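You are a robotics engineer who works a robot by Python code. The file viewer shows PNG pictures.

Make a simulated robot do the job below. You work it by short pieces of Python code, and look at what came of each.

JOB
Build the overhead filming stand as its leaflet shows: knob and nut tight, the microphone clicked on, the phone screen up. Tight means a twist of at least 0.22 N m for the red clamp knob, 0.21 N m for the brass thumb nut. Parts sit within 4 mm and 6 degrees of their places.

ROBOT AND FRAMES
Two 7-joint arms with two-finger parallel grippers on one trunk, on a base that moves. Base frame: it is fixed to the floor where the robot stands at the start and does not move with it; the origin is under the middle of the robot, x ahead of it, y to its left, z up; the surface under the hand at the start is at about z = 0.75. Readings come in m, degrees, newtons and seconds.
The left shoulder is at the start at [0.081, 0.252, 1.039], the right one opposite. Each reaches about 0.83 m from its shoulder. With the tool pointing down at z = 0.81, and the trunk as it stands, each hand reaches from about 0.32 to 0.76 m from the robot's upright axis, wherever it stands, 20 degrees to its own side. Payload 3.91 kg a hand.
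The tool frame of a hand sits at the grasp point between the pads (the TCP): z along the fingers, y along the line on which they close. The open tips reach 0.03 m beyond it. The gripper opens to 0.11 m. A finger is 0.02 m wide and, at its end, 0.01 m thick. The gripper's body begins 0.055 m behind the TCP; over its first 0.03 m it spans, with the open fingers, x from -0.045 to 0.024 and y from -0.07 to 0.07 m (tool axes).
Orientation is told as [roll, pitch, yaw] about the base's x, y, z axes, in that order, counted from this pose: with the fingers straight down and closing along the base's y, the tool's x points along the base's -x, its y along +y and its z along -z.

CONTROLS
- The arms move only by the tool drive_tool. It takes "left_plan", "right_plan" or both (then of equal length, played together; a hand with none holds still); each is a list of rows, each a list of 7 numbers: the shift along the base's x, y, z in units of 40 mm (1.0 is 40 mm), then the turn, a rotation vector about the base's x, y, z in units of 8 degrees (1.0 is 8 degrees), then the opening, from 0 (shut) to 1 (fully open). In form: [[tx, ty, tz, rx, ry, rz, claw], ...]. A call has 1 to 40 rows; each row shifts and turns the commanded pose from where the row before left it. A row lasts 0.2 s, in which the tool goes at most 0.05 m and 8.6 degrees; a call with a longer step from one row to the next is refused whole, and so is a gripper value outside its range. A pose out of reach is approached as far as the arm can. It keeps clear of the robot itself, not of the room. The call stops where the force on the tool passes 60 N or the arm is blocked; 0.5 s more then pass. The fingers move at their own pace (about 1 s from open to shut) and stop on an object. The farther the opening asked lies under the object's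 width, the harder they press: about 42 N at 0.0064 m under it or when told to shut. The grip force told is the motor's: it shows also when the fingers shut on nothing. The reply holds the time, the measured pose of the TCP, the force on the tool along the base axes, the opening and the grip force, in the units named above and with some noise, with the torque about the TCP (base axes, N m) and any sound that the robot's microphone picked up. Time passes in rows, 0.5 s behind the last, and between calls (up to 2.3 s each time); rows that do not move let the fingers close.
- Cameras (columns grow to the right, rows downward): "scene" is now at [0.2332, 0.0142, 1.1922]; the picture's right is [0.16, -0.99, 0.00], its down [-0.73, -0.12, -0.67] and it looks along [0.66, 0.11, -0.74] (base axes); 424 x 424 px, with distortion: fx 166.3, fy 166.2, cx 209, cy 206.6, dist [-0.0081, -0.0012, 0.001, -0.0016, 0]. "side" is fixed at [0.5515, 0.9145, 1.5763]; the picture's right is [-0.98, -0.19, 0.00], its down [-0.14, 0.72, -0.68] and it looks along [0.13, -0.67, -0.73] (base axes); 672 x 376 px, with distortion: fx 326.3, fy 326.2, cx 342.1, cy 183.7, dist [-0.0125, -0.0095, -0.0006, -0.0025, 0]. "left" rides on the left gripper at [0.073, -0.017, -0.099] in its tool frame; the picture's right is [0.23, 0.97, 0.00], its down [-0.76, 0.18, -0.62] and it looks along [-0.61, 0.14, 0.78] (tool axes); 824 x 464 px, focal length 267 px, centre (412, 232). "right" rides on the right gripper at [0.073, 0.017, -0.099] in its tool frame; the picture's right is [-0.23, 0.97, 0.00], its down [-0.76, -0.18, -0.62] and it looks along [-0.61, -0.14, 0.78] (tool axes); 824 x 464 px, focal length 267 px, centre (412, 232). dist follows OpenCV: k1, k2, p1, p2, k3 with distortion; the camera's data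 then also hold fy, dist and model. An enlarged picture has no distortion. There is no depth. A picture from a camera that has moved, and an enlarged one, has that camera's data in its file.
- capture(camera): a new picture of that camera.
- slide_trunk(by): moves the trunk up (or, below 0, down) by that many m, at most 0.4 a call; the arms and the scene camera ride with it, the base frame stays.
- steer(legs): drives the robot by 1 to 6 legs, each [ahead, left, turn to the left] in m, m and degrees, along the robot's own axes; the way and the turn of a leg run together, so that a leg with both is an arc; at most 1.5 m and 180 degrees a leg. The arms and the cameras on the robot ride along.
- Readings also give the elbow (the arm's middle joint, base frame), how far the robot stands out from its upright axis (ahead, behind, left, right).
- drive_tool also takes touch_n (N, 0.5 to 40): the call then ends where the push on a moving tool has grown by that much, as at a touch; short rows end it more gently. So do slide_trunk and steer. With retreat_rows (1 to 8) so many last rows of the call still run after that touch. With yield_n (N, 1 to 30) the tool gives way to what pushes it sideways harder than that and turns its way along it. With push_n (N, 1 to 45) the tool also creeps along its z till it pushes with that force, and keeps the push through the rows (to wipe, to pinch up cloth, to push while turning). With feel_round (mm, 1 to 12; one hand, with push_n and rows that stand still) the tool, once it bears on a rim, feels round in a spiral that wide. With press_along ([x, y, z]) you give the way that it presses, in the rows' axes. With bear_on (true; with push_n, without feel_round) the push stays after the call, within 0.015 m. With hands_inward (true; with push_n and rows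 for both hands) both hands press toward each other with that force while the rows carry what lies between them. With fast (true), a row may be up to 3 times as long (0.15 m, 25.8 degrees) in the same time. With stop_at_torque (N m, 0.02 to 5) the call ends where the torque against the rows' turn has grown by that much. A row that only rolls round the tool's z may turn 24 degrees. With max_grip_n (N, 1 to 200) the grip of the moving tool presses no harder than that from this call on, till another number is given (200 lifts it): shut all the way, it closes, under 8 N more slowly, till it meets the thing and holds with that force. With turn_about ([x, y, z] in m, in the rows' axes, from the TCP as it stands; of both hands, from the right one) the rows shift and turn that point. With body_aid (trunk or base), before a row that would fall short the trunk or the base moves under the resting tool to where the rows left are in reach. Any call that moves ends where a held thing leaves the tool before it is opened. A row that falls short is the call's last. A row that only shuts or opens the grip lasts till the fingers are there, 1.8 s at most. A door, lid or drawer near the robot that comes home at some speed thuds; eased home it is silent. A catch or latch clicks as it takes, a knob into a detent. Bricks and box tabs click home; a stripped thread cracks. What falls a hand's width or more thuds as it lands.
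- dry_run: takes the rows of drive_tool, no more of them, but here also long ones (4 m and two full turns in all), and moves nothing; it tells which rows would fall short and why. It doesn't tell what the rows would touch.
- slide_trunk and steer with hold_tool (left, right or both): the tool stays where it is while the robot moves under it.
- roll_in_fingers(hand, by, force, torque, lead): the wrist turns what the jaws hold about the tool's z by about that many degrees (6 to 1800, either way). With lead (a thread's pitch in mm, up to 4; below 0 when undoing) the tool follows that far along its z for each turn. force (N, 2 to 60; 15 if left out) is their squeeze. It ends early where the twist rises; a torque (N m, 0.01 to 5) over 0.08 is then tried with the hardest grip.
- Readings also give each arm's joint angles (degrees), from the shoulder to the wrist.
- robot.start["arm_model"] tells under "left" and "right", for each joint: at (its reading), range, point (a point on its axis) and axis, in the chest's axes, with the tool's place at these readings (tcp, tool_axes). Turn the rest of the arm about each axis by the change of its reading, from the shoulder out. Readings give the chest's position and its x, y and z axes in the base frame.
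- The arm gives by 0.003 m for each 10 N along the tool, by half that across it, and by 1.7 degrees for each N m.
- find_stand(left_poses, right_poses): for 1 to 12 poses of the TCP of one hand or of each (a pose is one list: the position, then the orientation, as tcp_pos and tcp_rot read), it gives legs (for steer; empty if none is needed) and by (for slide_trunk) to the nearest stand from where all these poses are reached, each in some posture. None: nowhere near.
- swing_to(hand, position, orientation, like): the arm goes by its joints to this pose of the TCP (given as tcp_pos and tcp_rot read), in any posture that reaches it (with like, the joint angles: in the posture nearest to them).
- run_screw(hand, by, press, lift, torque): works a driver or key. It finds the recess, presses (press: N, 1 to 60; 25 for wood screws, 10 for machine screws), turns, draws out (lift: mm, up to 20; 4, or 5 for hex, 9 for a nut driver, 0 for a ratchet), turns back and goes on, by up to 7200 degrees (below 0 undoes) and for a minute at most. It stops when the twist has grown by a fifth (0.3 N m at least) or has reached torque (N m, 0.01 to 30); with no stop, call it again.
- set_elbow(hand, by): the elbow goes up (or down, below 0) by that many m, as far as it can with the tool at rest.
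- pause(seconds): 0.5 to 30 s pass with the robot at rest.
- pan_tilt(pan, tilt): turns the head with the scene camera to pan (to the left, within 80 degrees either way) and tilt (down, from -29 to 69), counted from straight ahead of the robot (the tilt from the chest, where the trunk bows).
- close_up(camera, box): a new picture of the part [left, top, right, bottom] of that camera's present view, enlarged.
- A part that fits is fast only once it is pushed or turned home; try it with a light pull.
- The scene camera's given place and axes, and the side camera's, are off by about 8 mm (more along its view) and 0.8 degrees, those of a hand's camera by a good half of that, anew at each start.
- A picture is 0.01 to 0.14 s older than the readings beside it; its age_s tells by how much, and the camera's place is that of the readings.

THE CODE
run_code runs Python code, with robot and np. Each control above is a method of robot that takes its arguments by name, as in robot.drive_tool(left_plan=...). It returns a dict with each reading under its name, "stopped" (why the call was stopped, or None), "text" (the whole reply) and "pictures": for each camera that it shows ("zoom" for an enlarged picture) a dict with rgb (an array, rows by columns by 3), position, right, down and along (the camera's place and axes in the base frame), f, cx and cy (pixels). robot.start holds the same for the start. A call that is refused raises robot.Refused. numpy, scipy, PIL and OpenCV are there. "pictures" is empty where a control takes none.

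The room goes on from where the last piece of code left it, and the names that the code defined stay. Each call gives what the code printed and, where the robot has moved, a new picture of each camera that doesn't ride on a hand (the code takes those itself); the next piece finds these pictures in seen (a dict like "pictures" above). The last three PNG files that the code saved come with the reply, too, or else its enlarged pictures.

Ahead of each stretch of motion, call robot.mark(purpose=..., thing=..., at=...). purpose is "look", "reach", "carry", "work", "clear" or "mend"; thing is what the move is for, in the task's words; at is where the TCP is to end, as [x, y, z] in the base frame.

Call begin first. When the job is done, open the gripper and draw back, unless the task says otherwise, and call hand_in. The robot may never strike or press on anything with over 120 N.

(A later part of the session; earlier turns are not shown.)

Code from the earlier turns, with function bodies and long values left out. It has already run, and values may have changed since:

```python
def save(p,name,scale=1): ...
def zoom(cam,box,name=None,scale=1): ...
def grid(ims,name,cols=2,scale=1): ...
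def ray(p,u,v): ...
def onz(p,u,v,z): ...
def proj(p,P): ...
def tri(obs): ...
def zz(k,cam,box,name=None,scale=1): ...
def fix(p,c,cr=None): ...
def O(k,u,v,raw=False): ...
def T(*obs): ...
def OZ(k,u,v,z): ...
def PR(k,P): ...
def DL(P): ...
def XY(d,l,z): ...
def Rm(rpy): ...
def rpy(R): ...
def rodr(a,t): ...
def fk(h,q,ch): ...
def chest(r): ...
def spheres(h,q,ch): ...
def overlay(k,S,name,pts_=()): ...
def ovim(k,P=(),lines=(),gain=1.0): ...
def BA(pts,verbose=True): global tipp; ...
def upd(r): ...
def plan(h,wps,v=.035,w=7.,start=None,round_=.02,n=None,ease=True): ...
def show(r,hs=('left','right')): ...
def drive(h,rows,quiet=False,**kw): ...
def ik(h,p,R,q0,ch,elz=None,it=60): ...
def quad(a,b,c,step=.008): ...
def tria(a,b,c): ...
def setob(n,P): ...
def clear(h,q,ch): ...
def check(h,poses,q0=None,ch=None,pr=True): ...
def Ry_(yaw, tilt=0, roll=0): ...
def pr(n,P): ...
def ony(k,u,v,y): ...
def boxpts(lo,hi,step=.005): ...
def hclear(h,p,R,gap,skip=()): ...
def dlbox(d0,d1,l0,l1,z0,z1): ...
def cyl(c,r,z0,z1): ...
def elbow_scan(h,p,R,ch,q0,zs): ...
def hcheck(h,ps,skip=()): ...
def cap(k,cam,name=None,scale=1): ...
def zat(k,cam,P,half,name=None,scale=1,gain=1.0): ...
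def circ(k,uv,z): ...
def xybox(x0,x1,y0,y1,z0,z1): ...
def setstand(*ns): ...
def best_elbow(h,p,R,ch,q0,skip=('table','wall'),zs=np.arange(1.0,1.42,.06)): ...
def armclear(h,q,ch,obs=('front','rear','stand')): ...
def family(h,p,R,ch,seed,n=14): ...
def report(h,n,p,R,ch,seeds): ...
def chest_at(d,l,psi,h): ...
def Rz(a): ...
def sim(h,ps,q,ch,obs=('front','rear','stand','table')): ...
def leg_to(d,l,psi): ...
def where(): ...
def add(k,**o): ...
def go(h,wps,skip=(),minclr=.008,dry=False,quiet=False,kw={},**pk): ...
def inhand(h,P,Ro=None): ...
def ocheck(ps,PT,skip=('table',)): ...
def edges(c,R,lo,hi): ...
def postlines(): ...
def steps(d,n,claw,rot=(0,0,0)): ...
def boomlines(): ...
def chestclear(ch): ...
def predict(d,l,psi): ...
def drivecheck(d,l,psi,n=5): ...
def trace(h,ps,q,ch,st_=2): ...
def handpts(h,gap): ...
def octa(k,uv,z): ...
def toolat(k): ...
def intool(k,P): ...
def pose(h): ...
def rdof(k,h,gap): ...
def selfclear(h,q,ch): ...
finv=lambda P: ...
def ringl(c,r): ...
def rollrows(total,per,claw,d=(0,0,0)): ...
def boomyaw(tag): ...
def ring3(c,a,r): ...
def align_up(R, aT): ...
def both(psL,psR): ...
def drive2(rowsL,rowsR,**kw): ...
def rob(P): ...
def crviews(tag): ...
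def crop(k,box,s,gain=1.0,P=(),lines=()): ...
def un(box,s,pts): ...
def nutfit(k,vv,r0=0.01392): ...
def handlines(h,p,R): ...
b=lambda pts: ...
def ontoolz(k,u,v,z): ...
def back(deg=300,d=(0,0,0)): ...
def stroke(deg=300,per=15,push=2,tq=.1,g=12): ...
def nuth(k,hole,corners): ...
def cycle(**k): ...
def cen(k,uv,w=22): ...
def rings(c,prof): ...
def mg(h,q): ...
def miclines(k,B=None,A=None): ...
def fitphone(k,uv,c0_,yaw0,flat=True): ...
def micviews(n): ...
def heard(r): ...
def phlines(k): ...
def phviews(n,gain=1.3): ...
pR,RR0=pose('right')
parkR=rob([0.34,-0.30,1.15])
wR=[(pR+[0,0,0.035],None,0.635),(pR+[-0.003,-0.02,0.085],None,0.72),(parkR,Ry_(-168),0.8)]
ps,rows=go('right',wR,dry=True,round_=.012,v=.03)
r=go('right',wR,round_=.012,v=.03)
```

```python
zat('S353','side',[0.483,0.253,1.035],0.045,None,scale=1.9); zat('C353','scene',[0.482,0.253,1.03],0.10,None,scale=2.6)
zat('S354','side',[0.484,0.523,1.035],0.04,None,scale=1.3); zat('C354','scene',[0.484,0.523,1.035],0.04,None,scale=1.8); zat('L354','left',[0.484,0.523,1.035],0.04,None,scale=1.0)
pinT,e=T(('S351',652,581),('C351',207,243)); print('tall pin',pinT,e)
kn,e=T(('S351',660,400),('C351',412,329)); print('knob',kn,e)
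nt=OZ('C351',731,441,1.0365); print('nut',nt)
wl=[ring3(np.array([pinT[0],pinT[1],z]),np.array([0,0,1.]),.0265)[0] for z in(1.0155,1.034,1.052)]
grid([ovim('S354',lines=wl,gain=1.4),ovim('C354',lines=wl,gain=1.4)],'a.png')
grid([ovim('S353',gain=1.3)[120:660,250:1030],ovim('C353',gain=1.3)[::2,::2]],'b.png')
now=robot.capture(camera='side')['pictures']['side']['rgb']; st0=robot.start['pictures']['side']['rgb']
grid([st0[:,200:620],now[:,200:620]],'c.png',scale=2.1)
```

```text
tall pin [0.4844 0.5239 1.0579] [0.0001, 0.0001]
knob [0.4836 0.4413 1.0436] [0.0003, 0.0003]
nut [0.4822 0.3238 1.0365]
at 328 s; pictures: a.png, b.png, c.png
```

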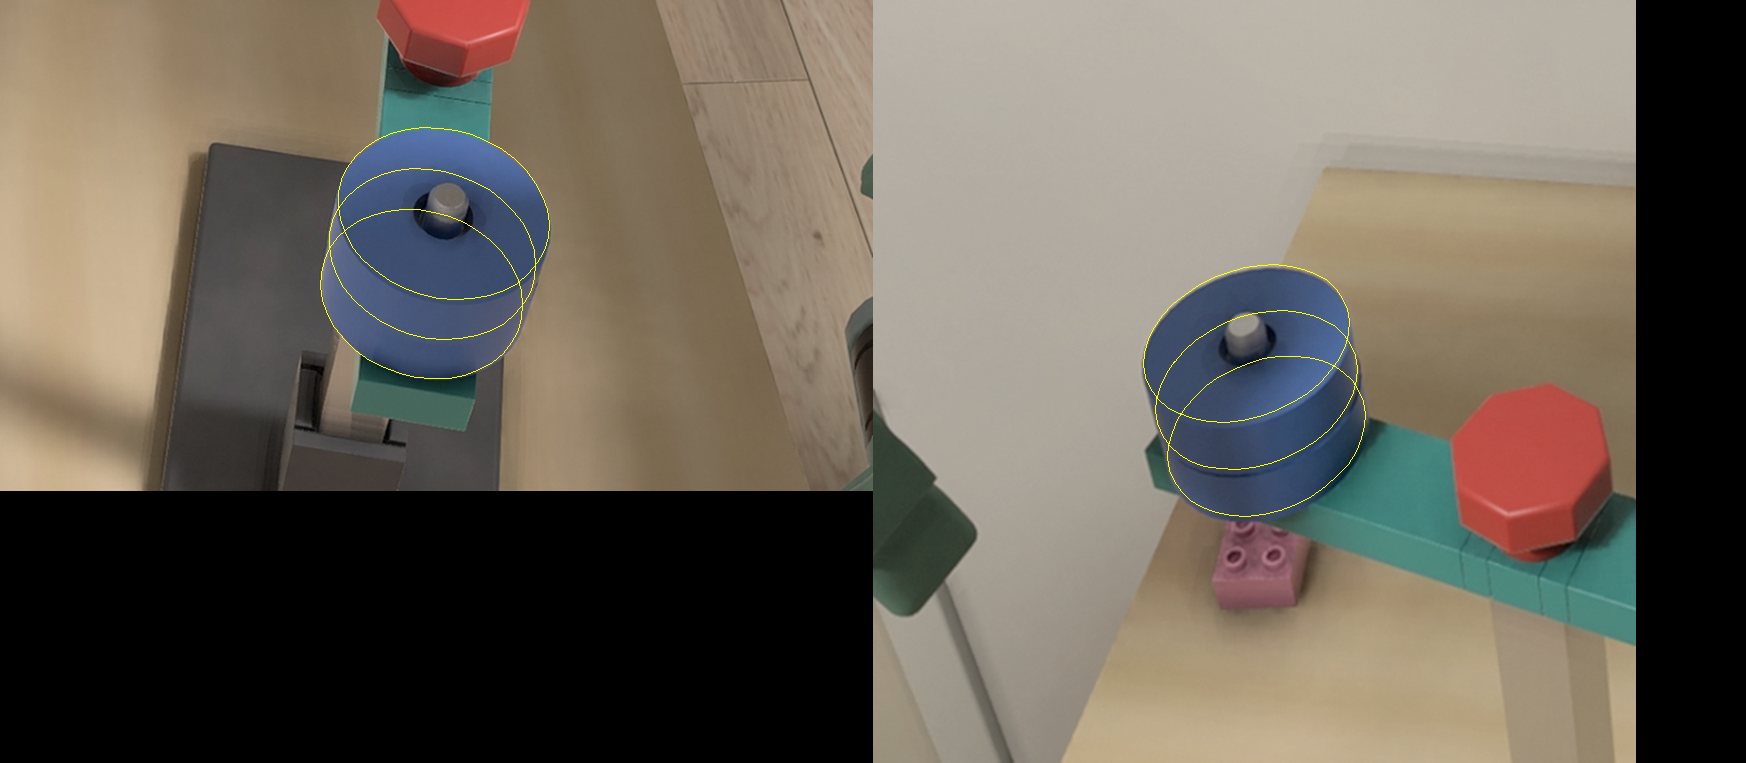

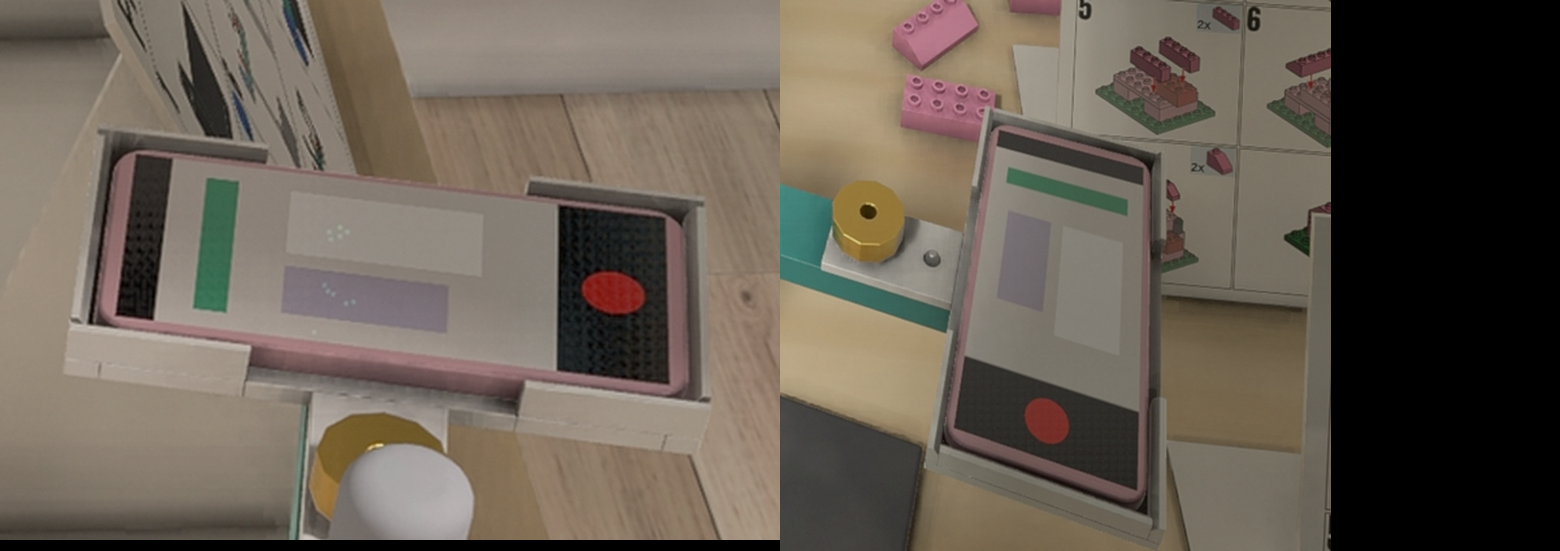

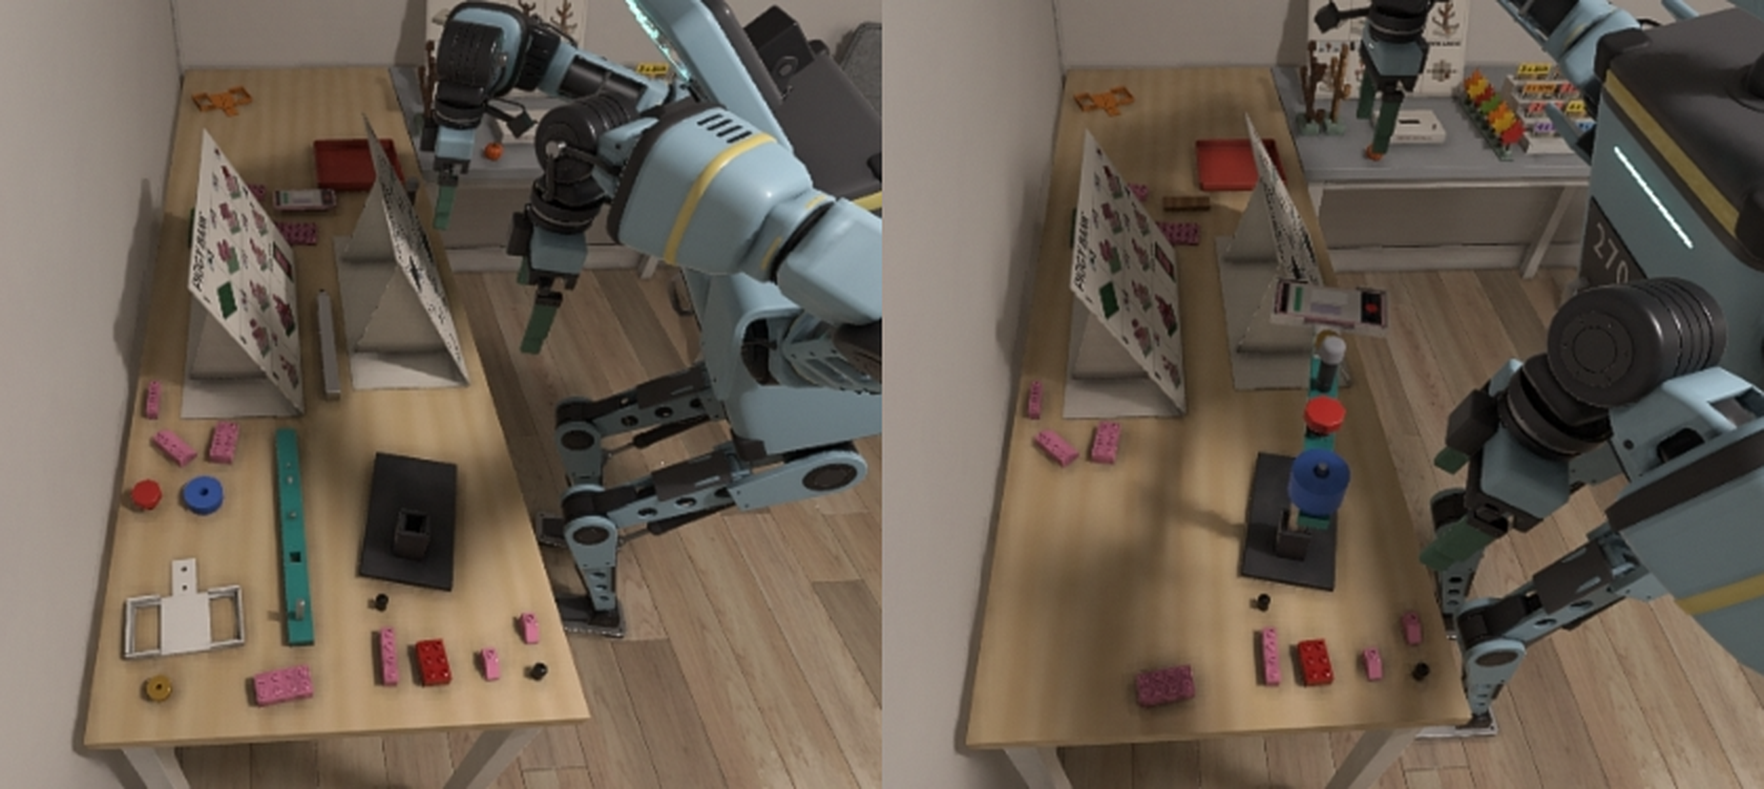

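```python
zat('S355','side',[0.483,0.39,0.76],0.095,None,scale=1.9); zat('C355','scene',[0.483,0.39,0.76],0.12,None,scale=2.6)
save(ovim('S355',gain=1.6),'a.png'); save(ovim('C355',gain=1.6),'b.png')
s=lambda u,v:(u+250,v+120); c=lambda u,v:((u-780)*2,v*2)
ph=dict(fl=(s(117,316),c(997,134)),fr=(s(136,155),c(1143,168)),nl=(s(669,382),c(950,426)),nr=(s(665,216),c(1137,491)))
PP={n:T(('S353',*a),('C353',*b_))[0] for n,(a,b_) in ph.items()}
cr=dict(fl=(s(71,323),c(986,110)),fr=(s(99,129),c(1161,155)),nl=(s(711,402),c(929,447)),nr=(s(706,199),c(1166,524)))
CC={n:T(('S353',*a),('C353',*b_))[0] for n,(a,b_) in cr.items()}
for nm,D in(('phone',PP),('cradle',CC)):
    ax=D['fl']+D['fr']-D['nl']-D['nr']; print(nm,np.mean(list(D.values()),0),np.degrees(np.arctan2(ax[1],ax[0])),[round(float(v[2]),4) for v in D.values()])
```

```text
phone [0.4808 0.2516 1.0283] -0.014629358159721386 [1.0276, 1.0281, 1.0293, 1.0283]
cradle [0.4813 0.2508 1.0292] 0.21051274256719457 [1.0288, 1.0284, 1.0299, 1.0295]
at 328 s; pictures: a.png, b.png
```

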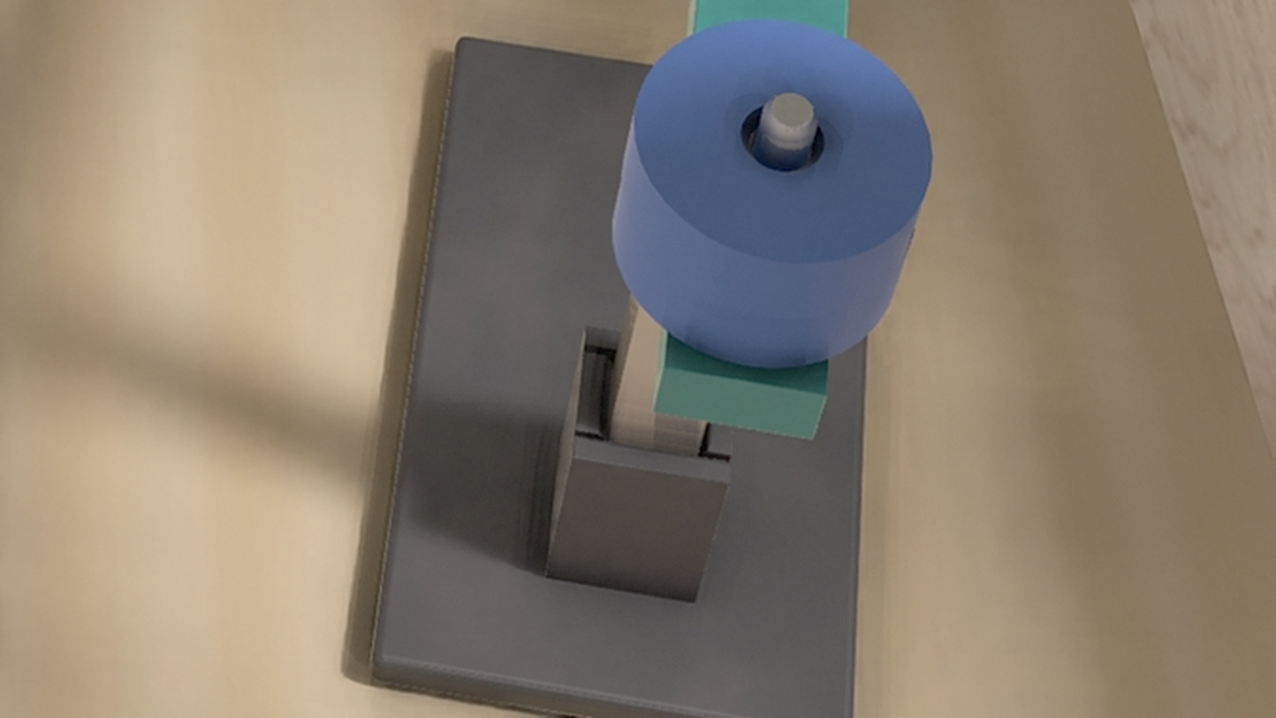

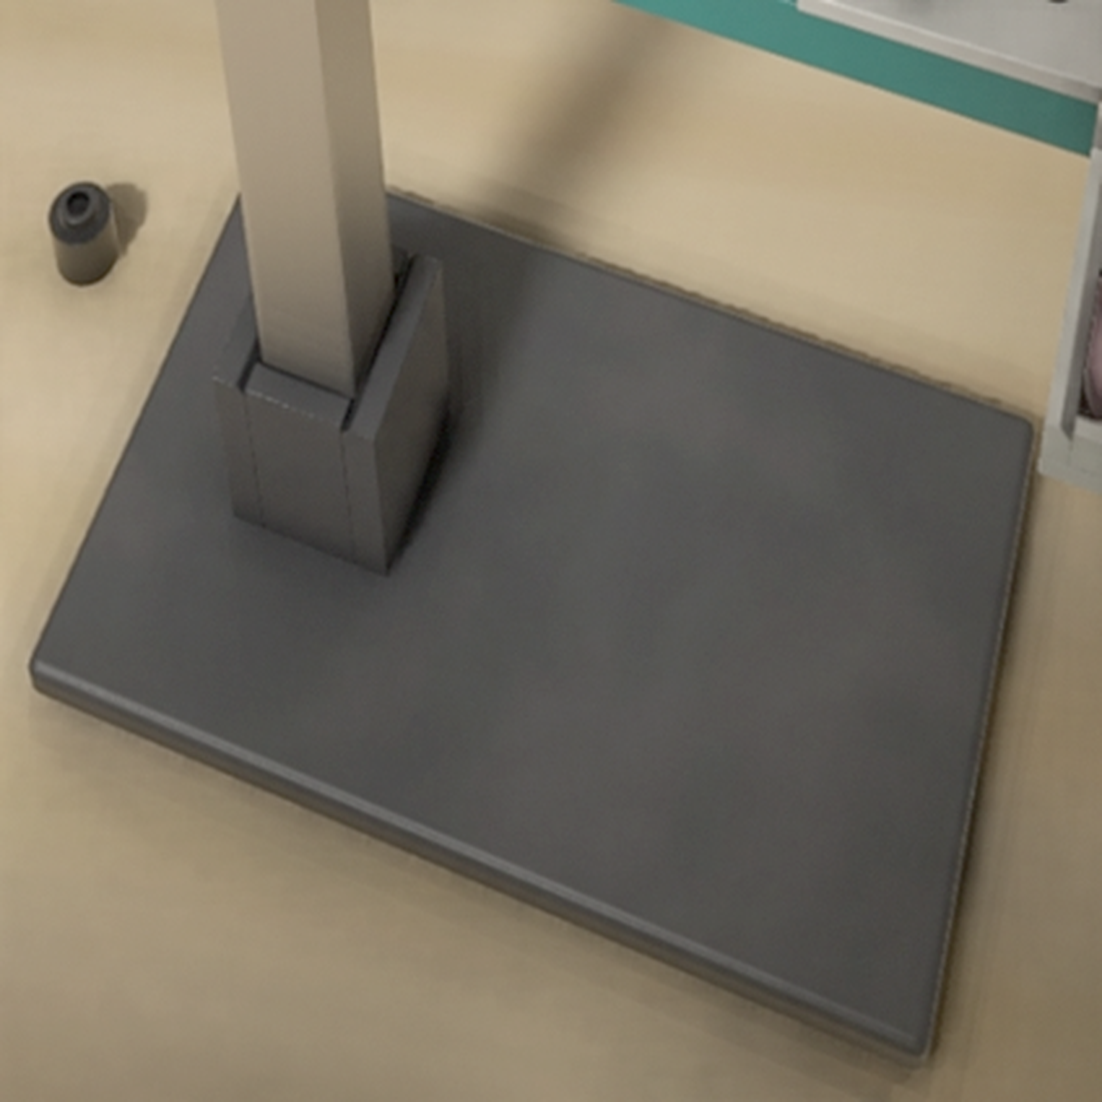

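```python
zt=0.760
A=[OZ('S355',*x,zt) for x in[(456,42),(414,360),(373,660)]]; B=[OZ('S355',*x,zt) for x in[(866,350),(860,540),(854,710)]]
print(np.round(A,4),np.round(B,4))
A2=[OZ('C355',*x,zt) for x in[(392,195),(700,307),(1030,426)]]; print(np.round(A2,4))
B2=[OZ('C355',*x,0.751) for x in[(36,686),(480,875),(918,1062)]]; print(np.round(B2,4))
print(T(('S355',696,601),('C355',234,515)),T(('S355',730,478),('C355',215,378)))
print([OZ('S355',*x,0.761) for x in[(546,576),(696,601)]],[OZ('C355',*x,0.761) for x in[(234,515),(387,573)]])
```

```text
[[0.5426 0.2919 0.76  ]
 [0.5424 0.3998 0.76  ]
 [0.5425 0.4885 0.76  ]] [[0.4231 0.3741 0.76  ]
 [0.4229 0.4319 0.76  ]
 [0.423  0.4798 0.76  ]]
[[0.5438 0.4548 0.76  ]
 [0.5432 0.3737 0.76  ]
 [0.5427 0.2931 0.76  ]]
[[0.4259 0.4905 0.751 ]
 [0.4262 0.3861 0.751 ]
 [0.4264 0.2931 0.751 ]]
(array([0.4643, 0.46  , 0.7654]), [0.0002, 0.0002]) (array([0.4643, 0.4593, 0.8249]), [0.0, 0.0])
[array([0.5018, 0.4577, 0.761 ]), array([0.4636, 0.4576, 0.761 ])] [array([0.4662, 0.4611, 0.761 ]), array([0.4667, 0.4236, 0.761 ])]
at 328 s; pictures: none, as the robot has not moved
```

Request:
hand_in()

```text
Handed in.
```

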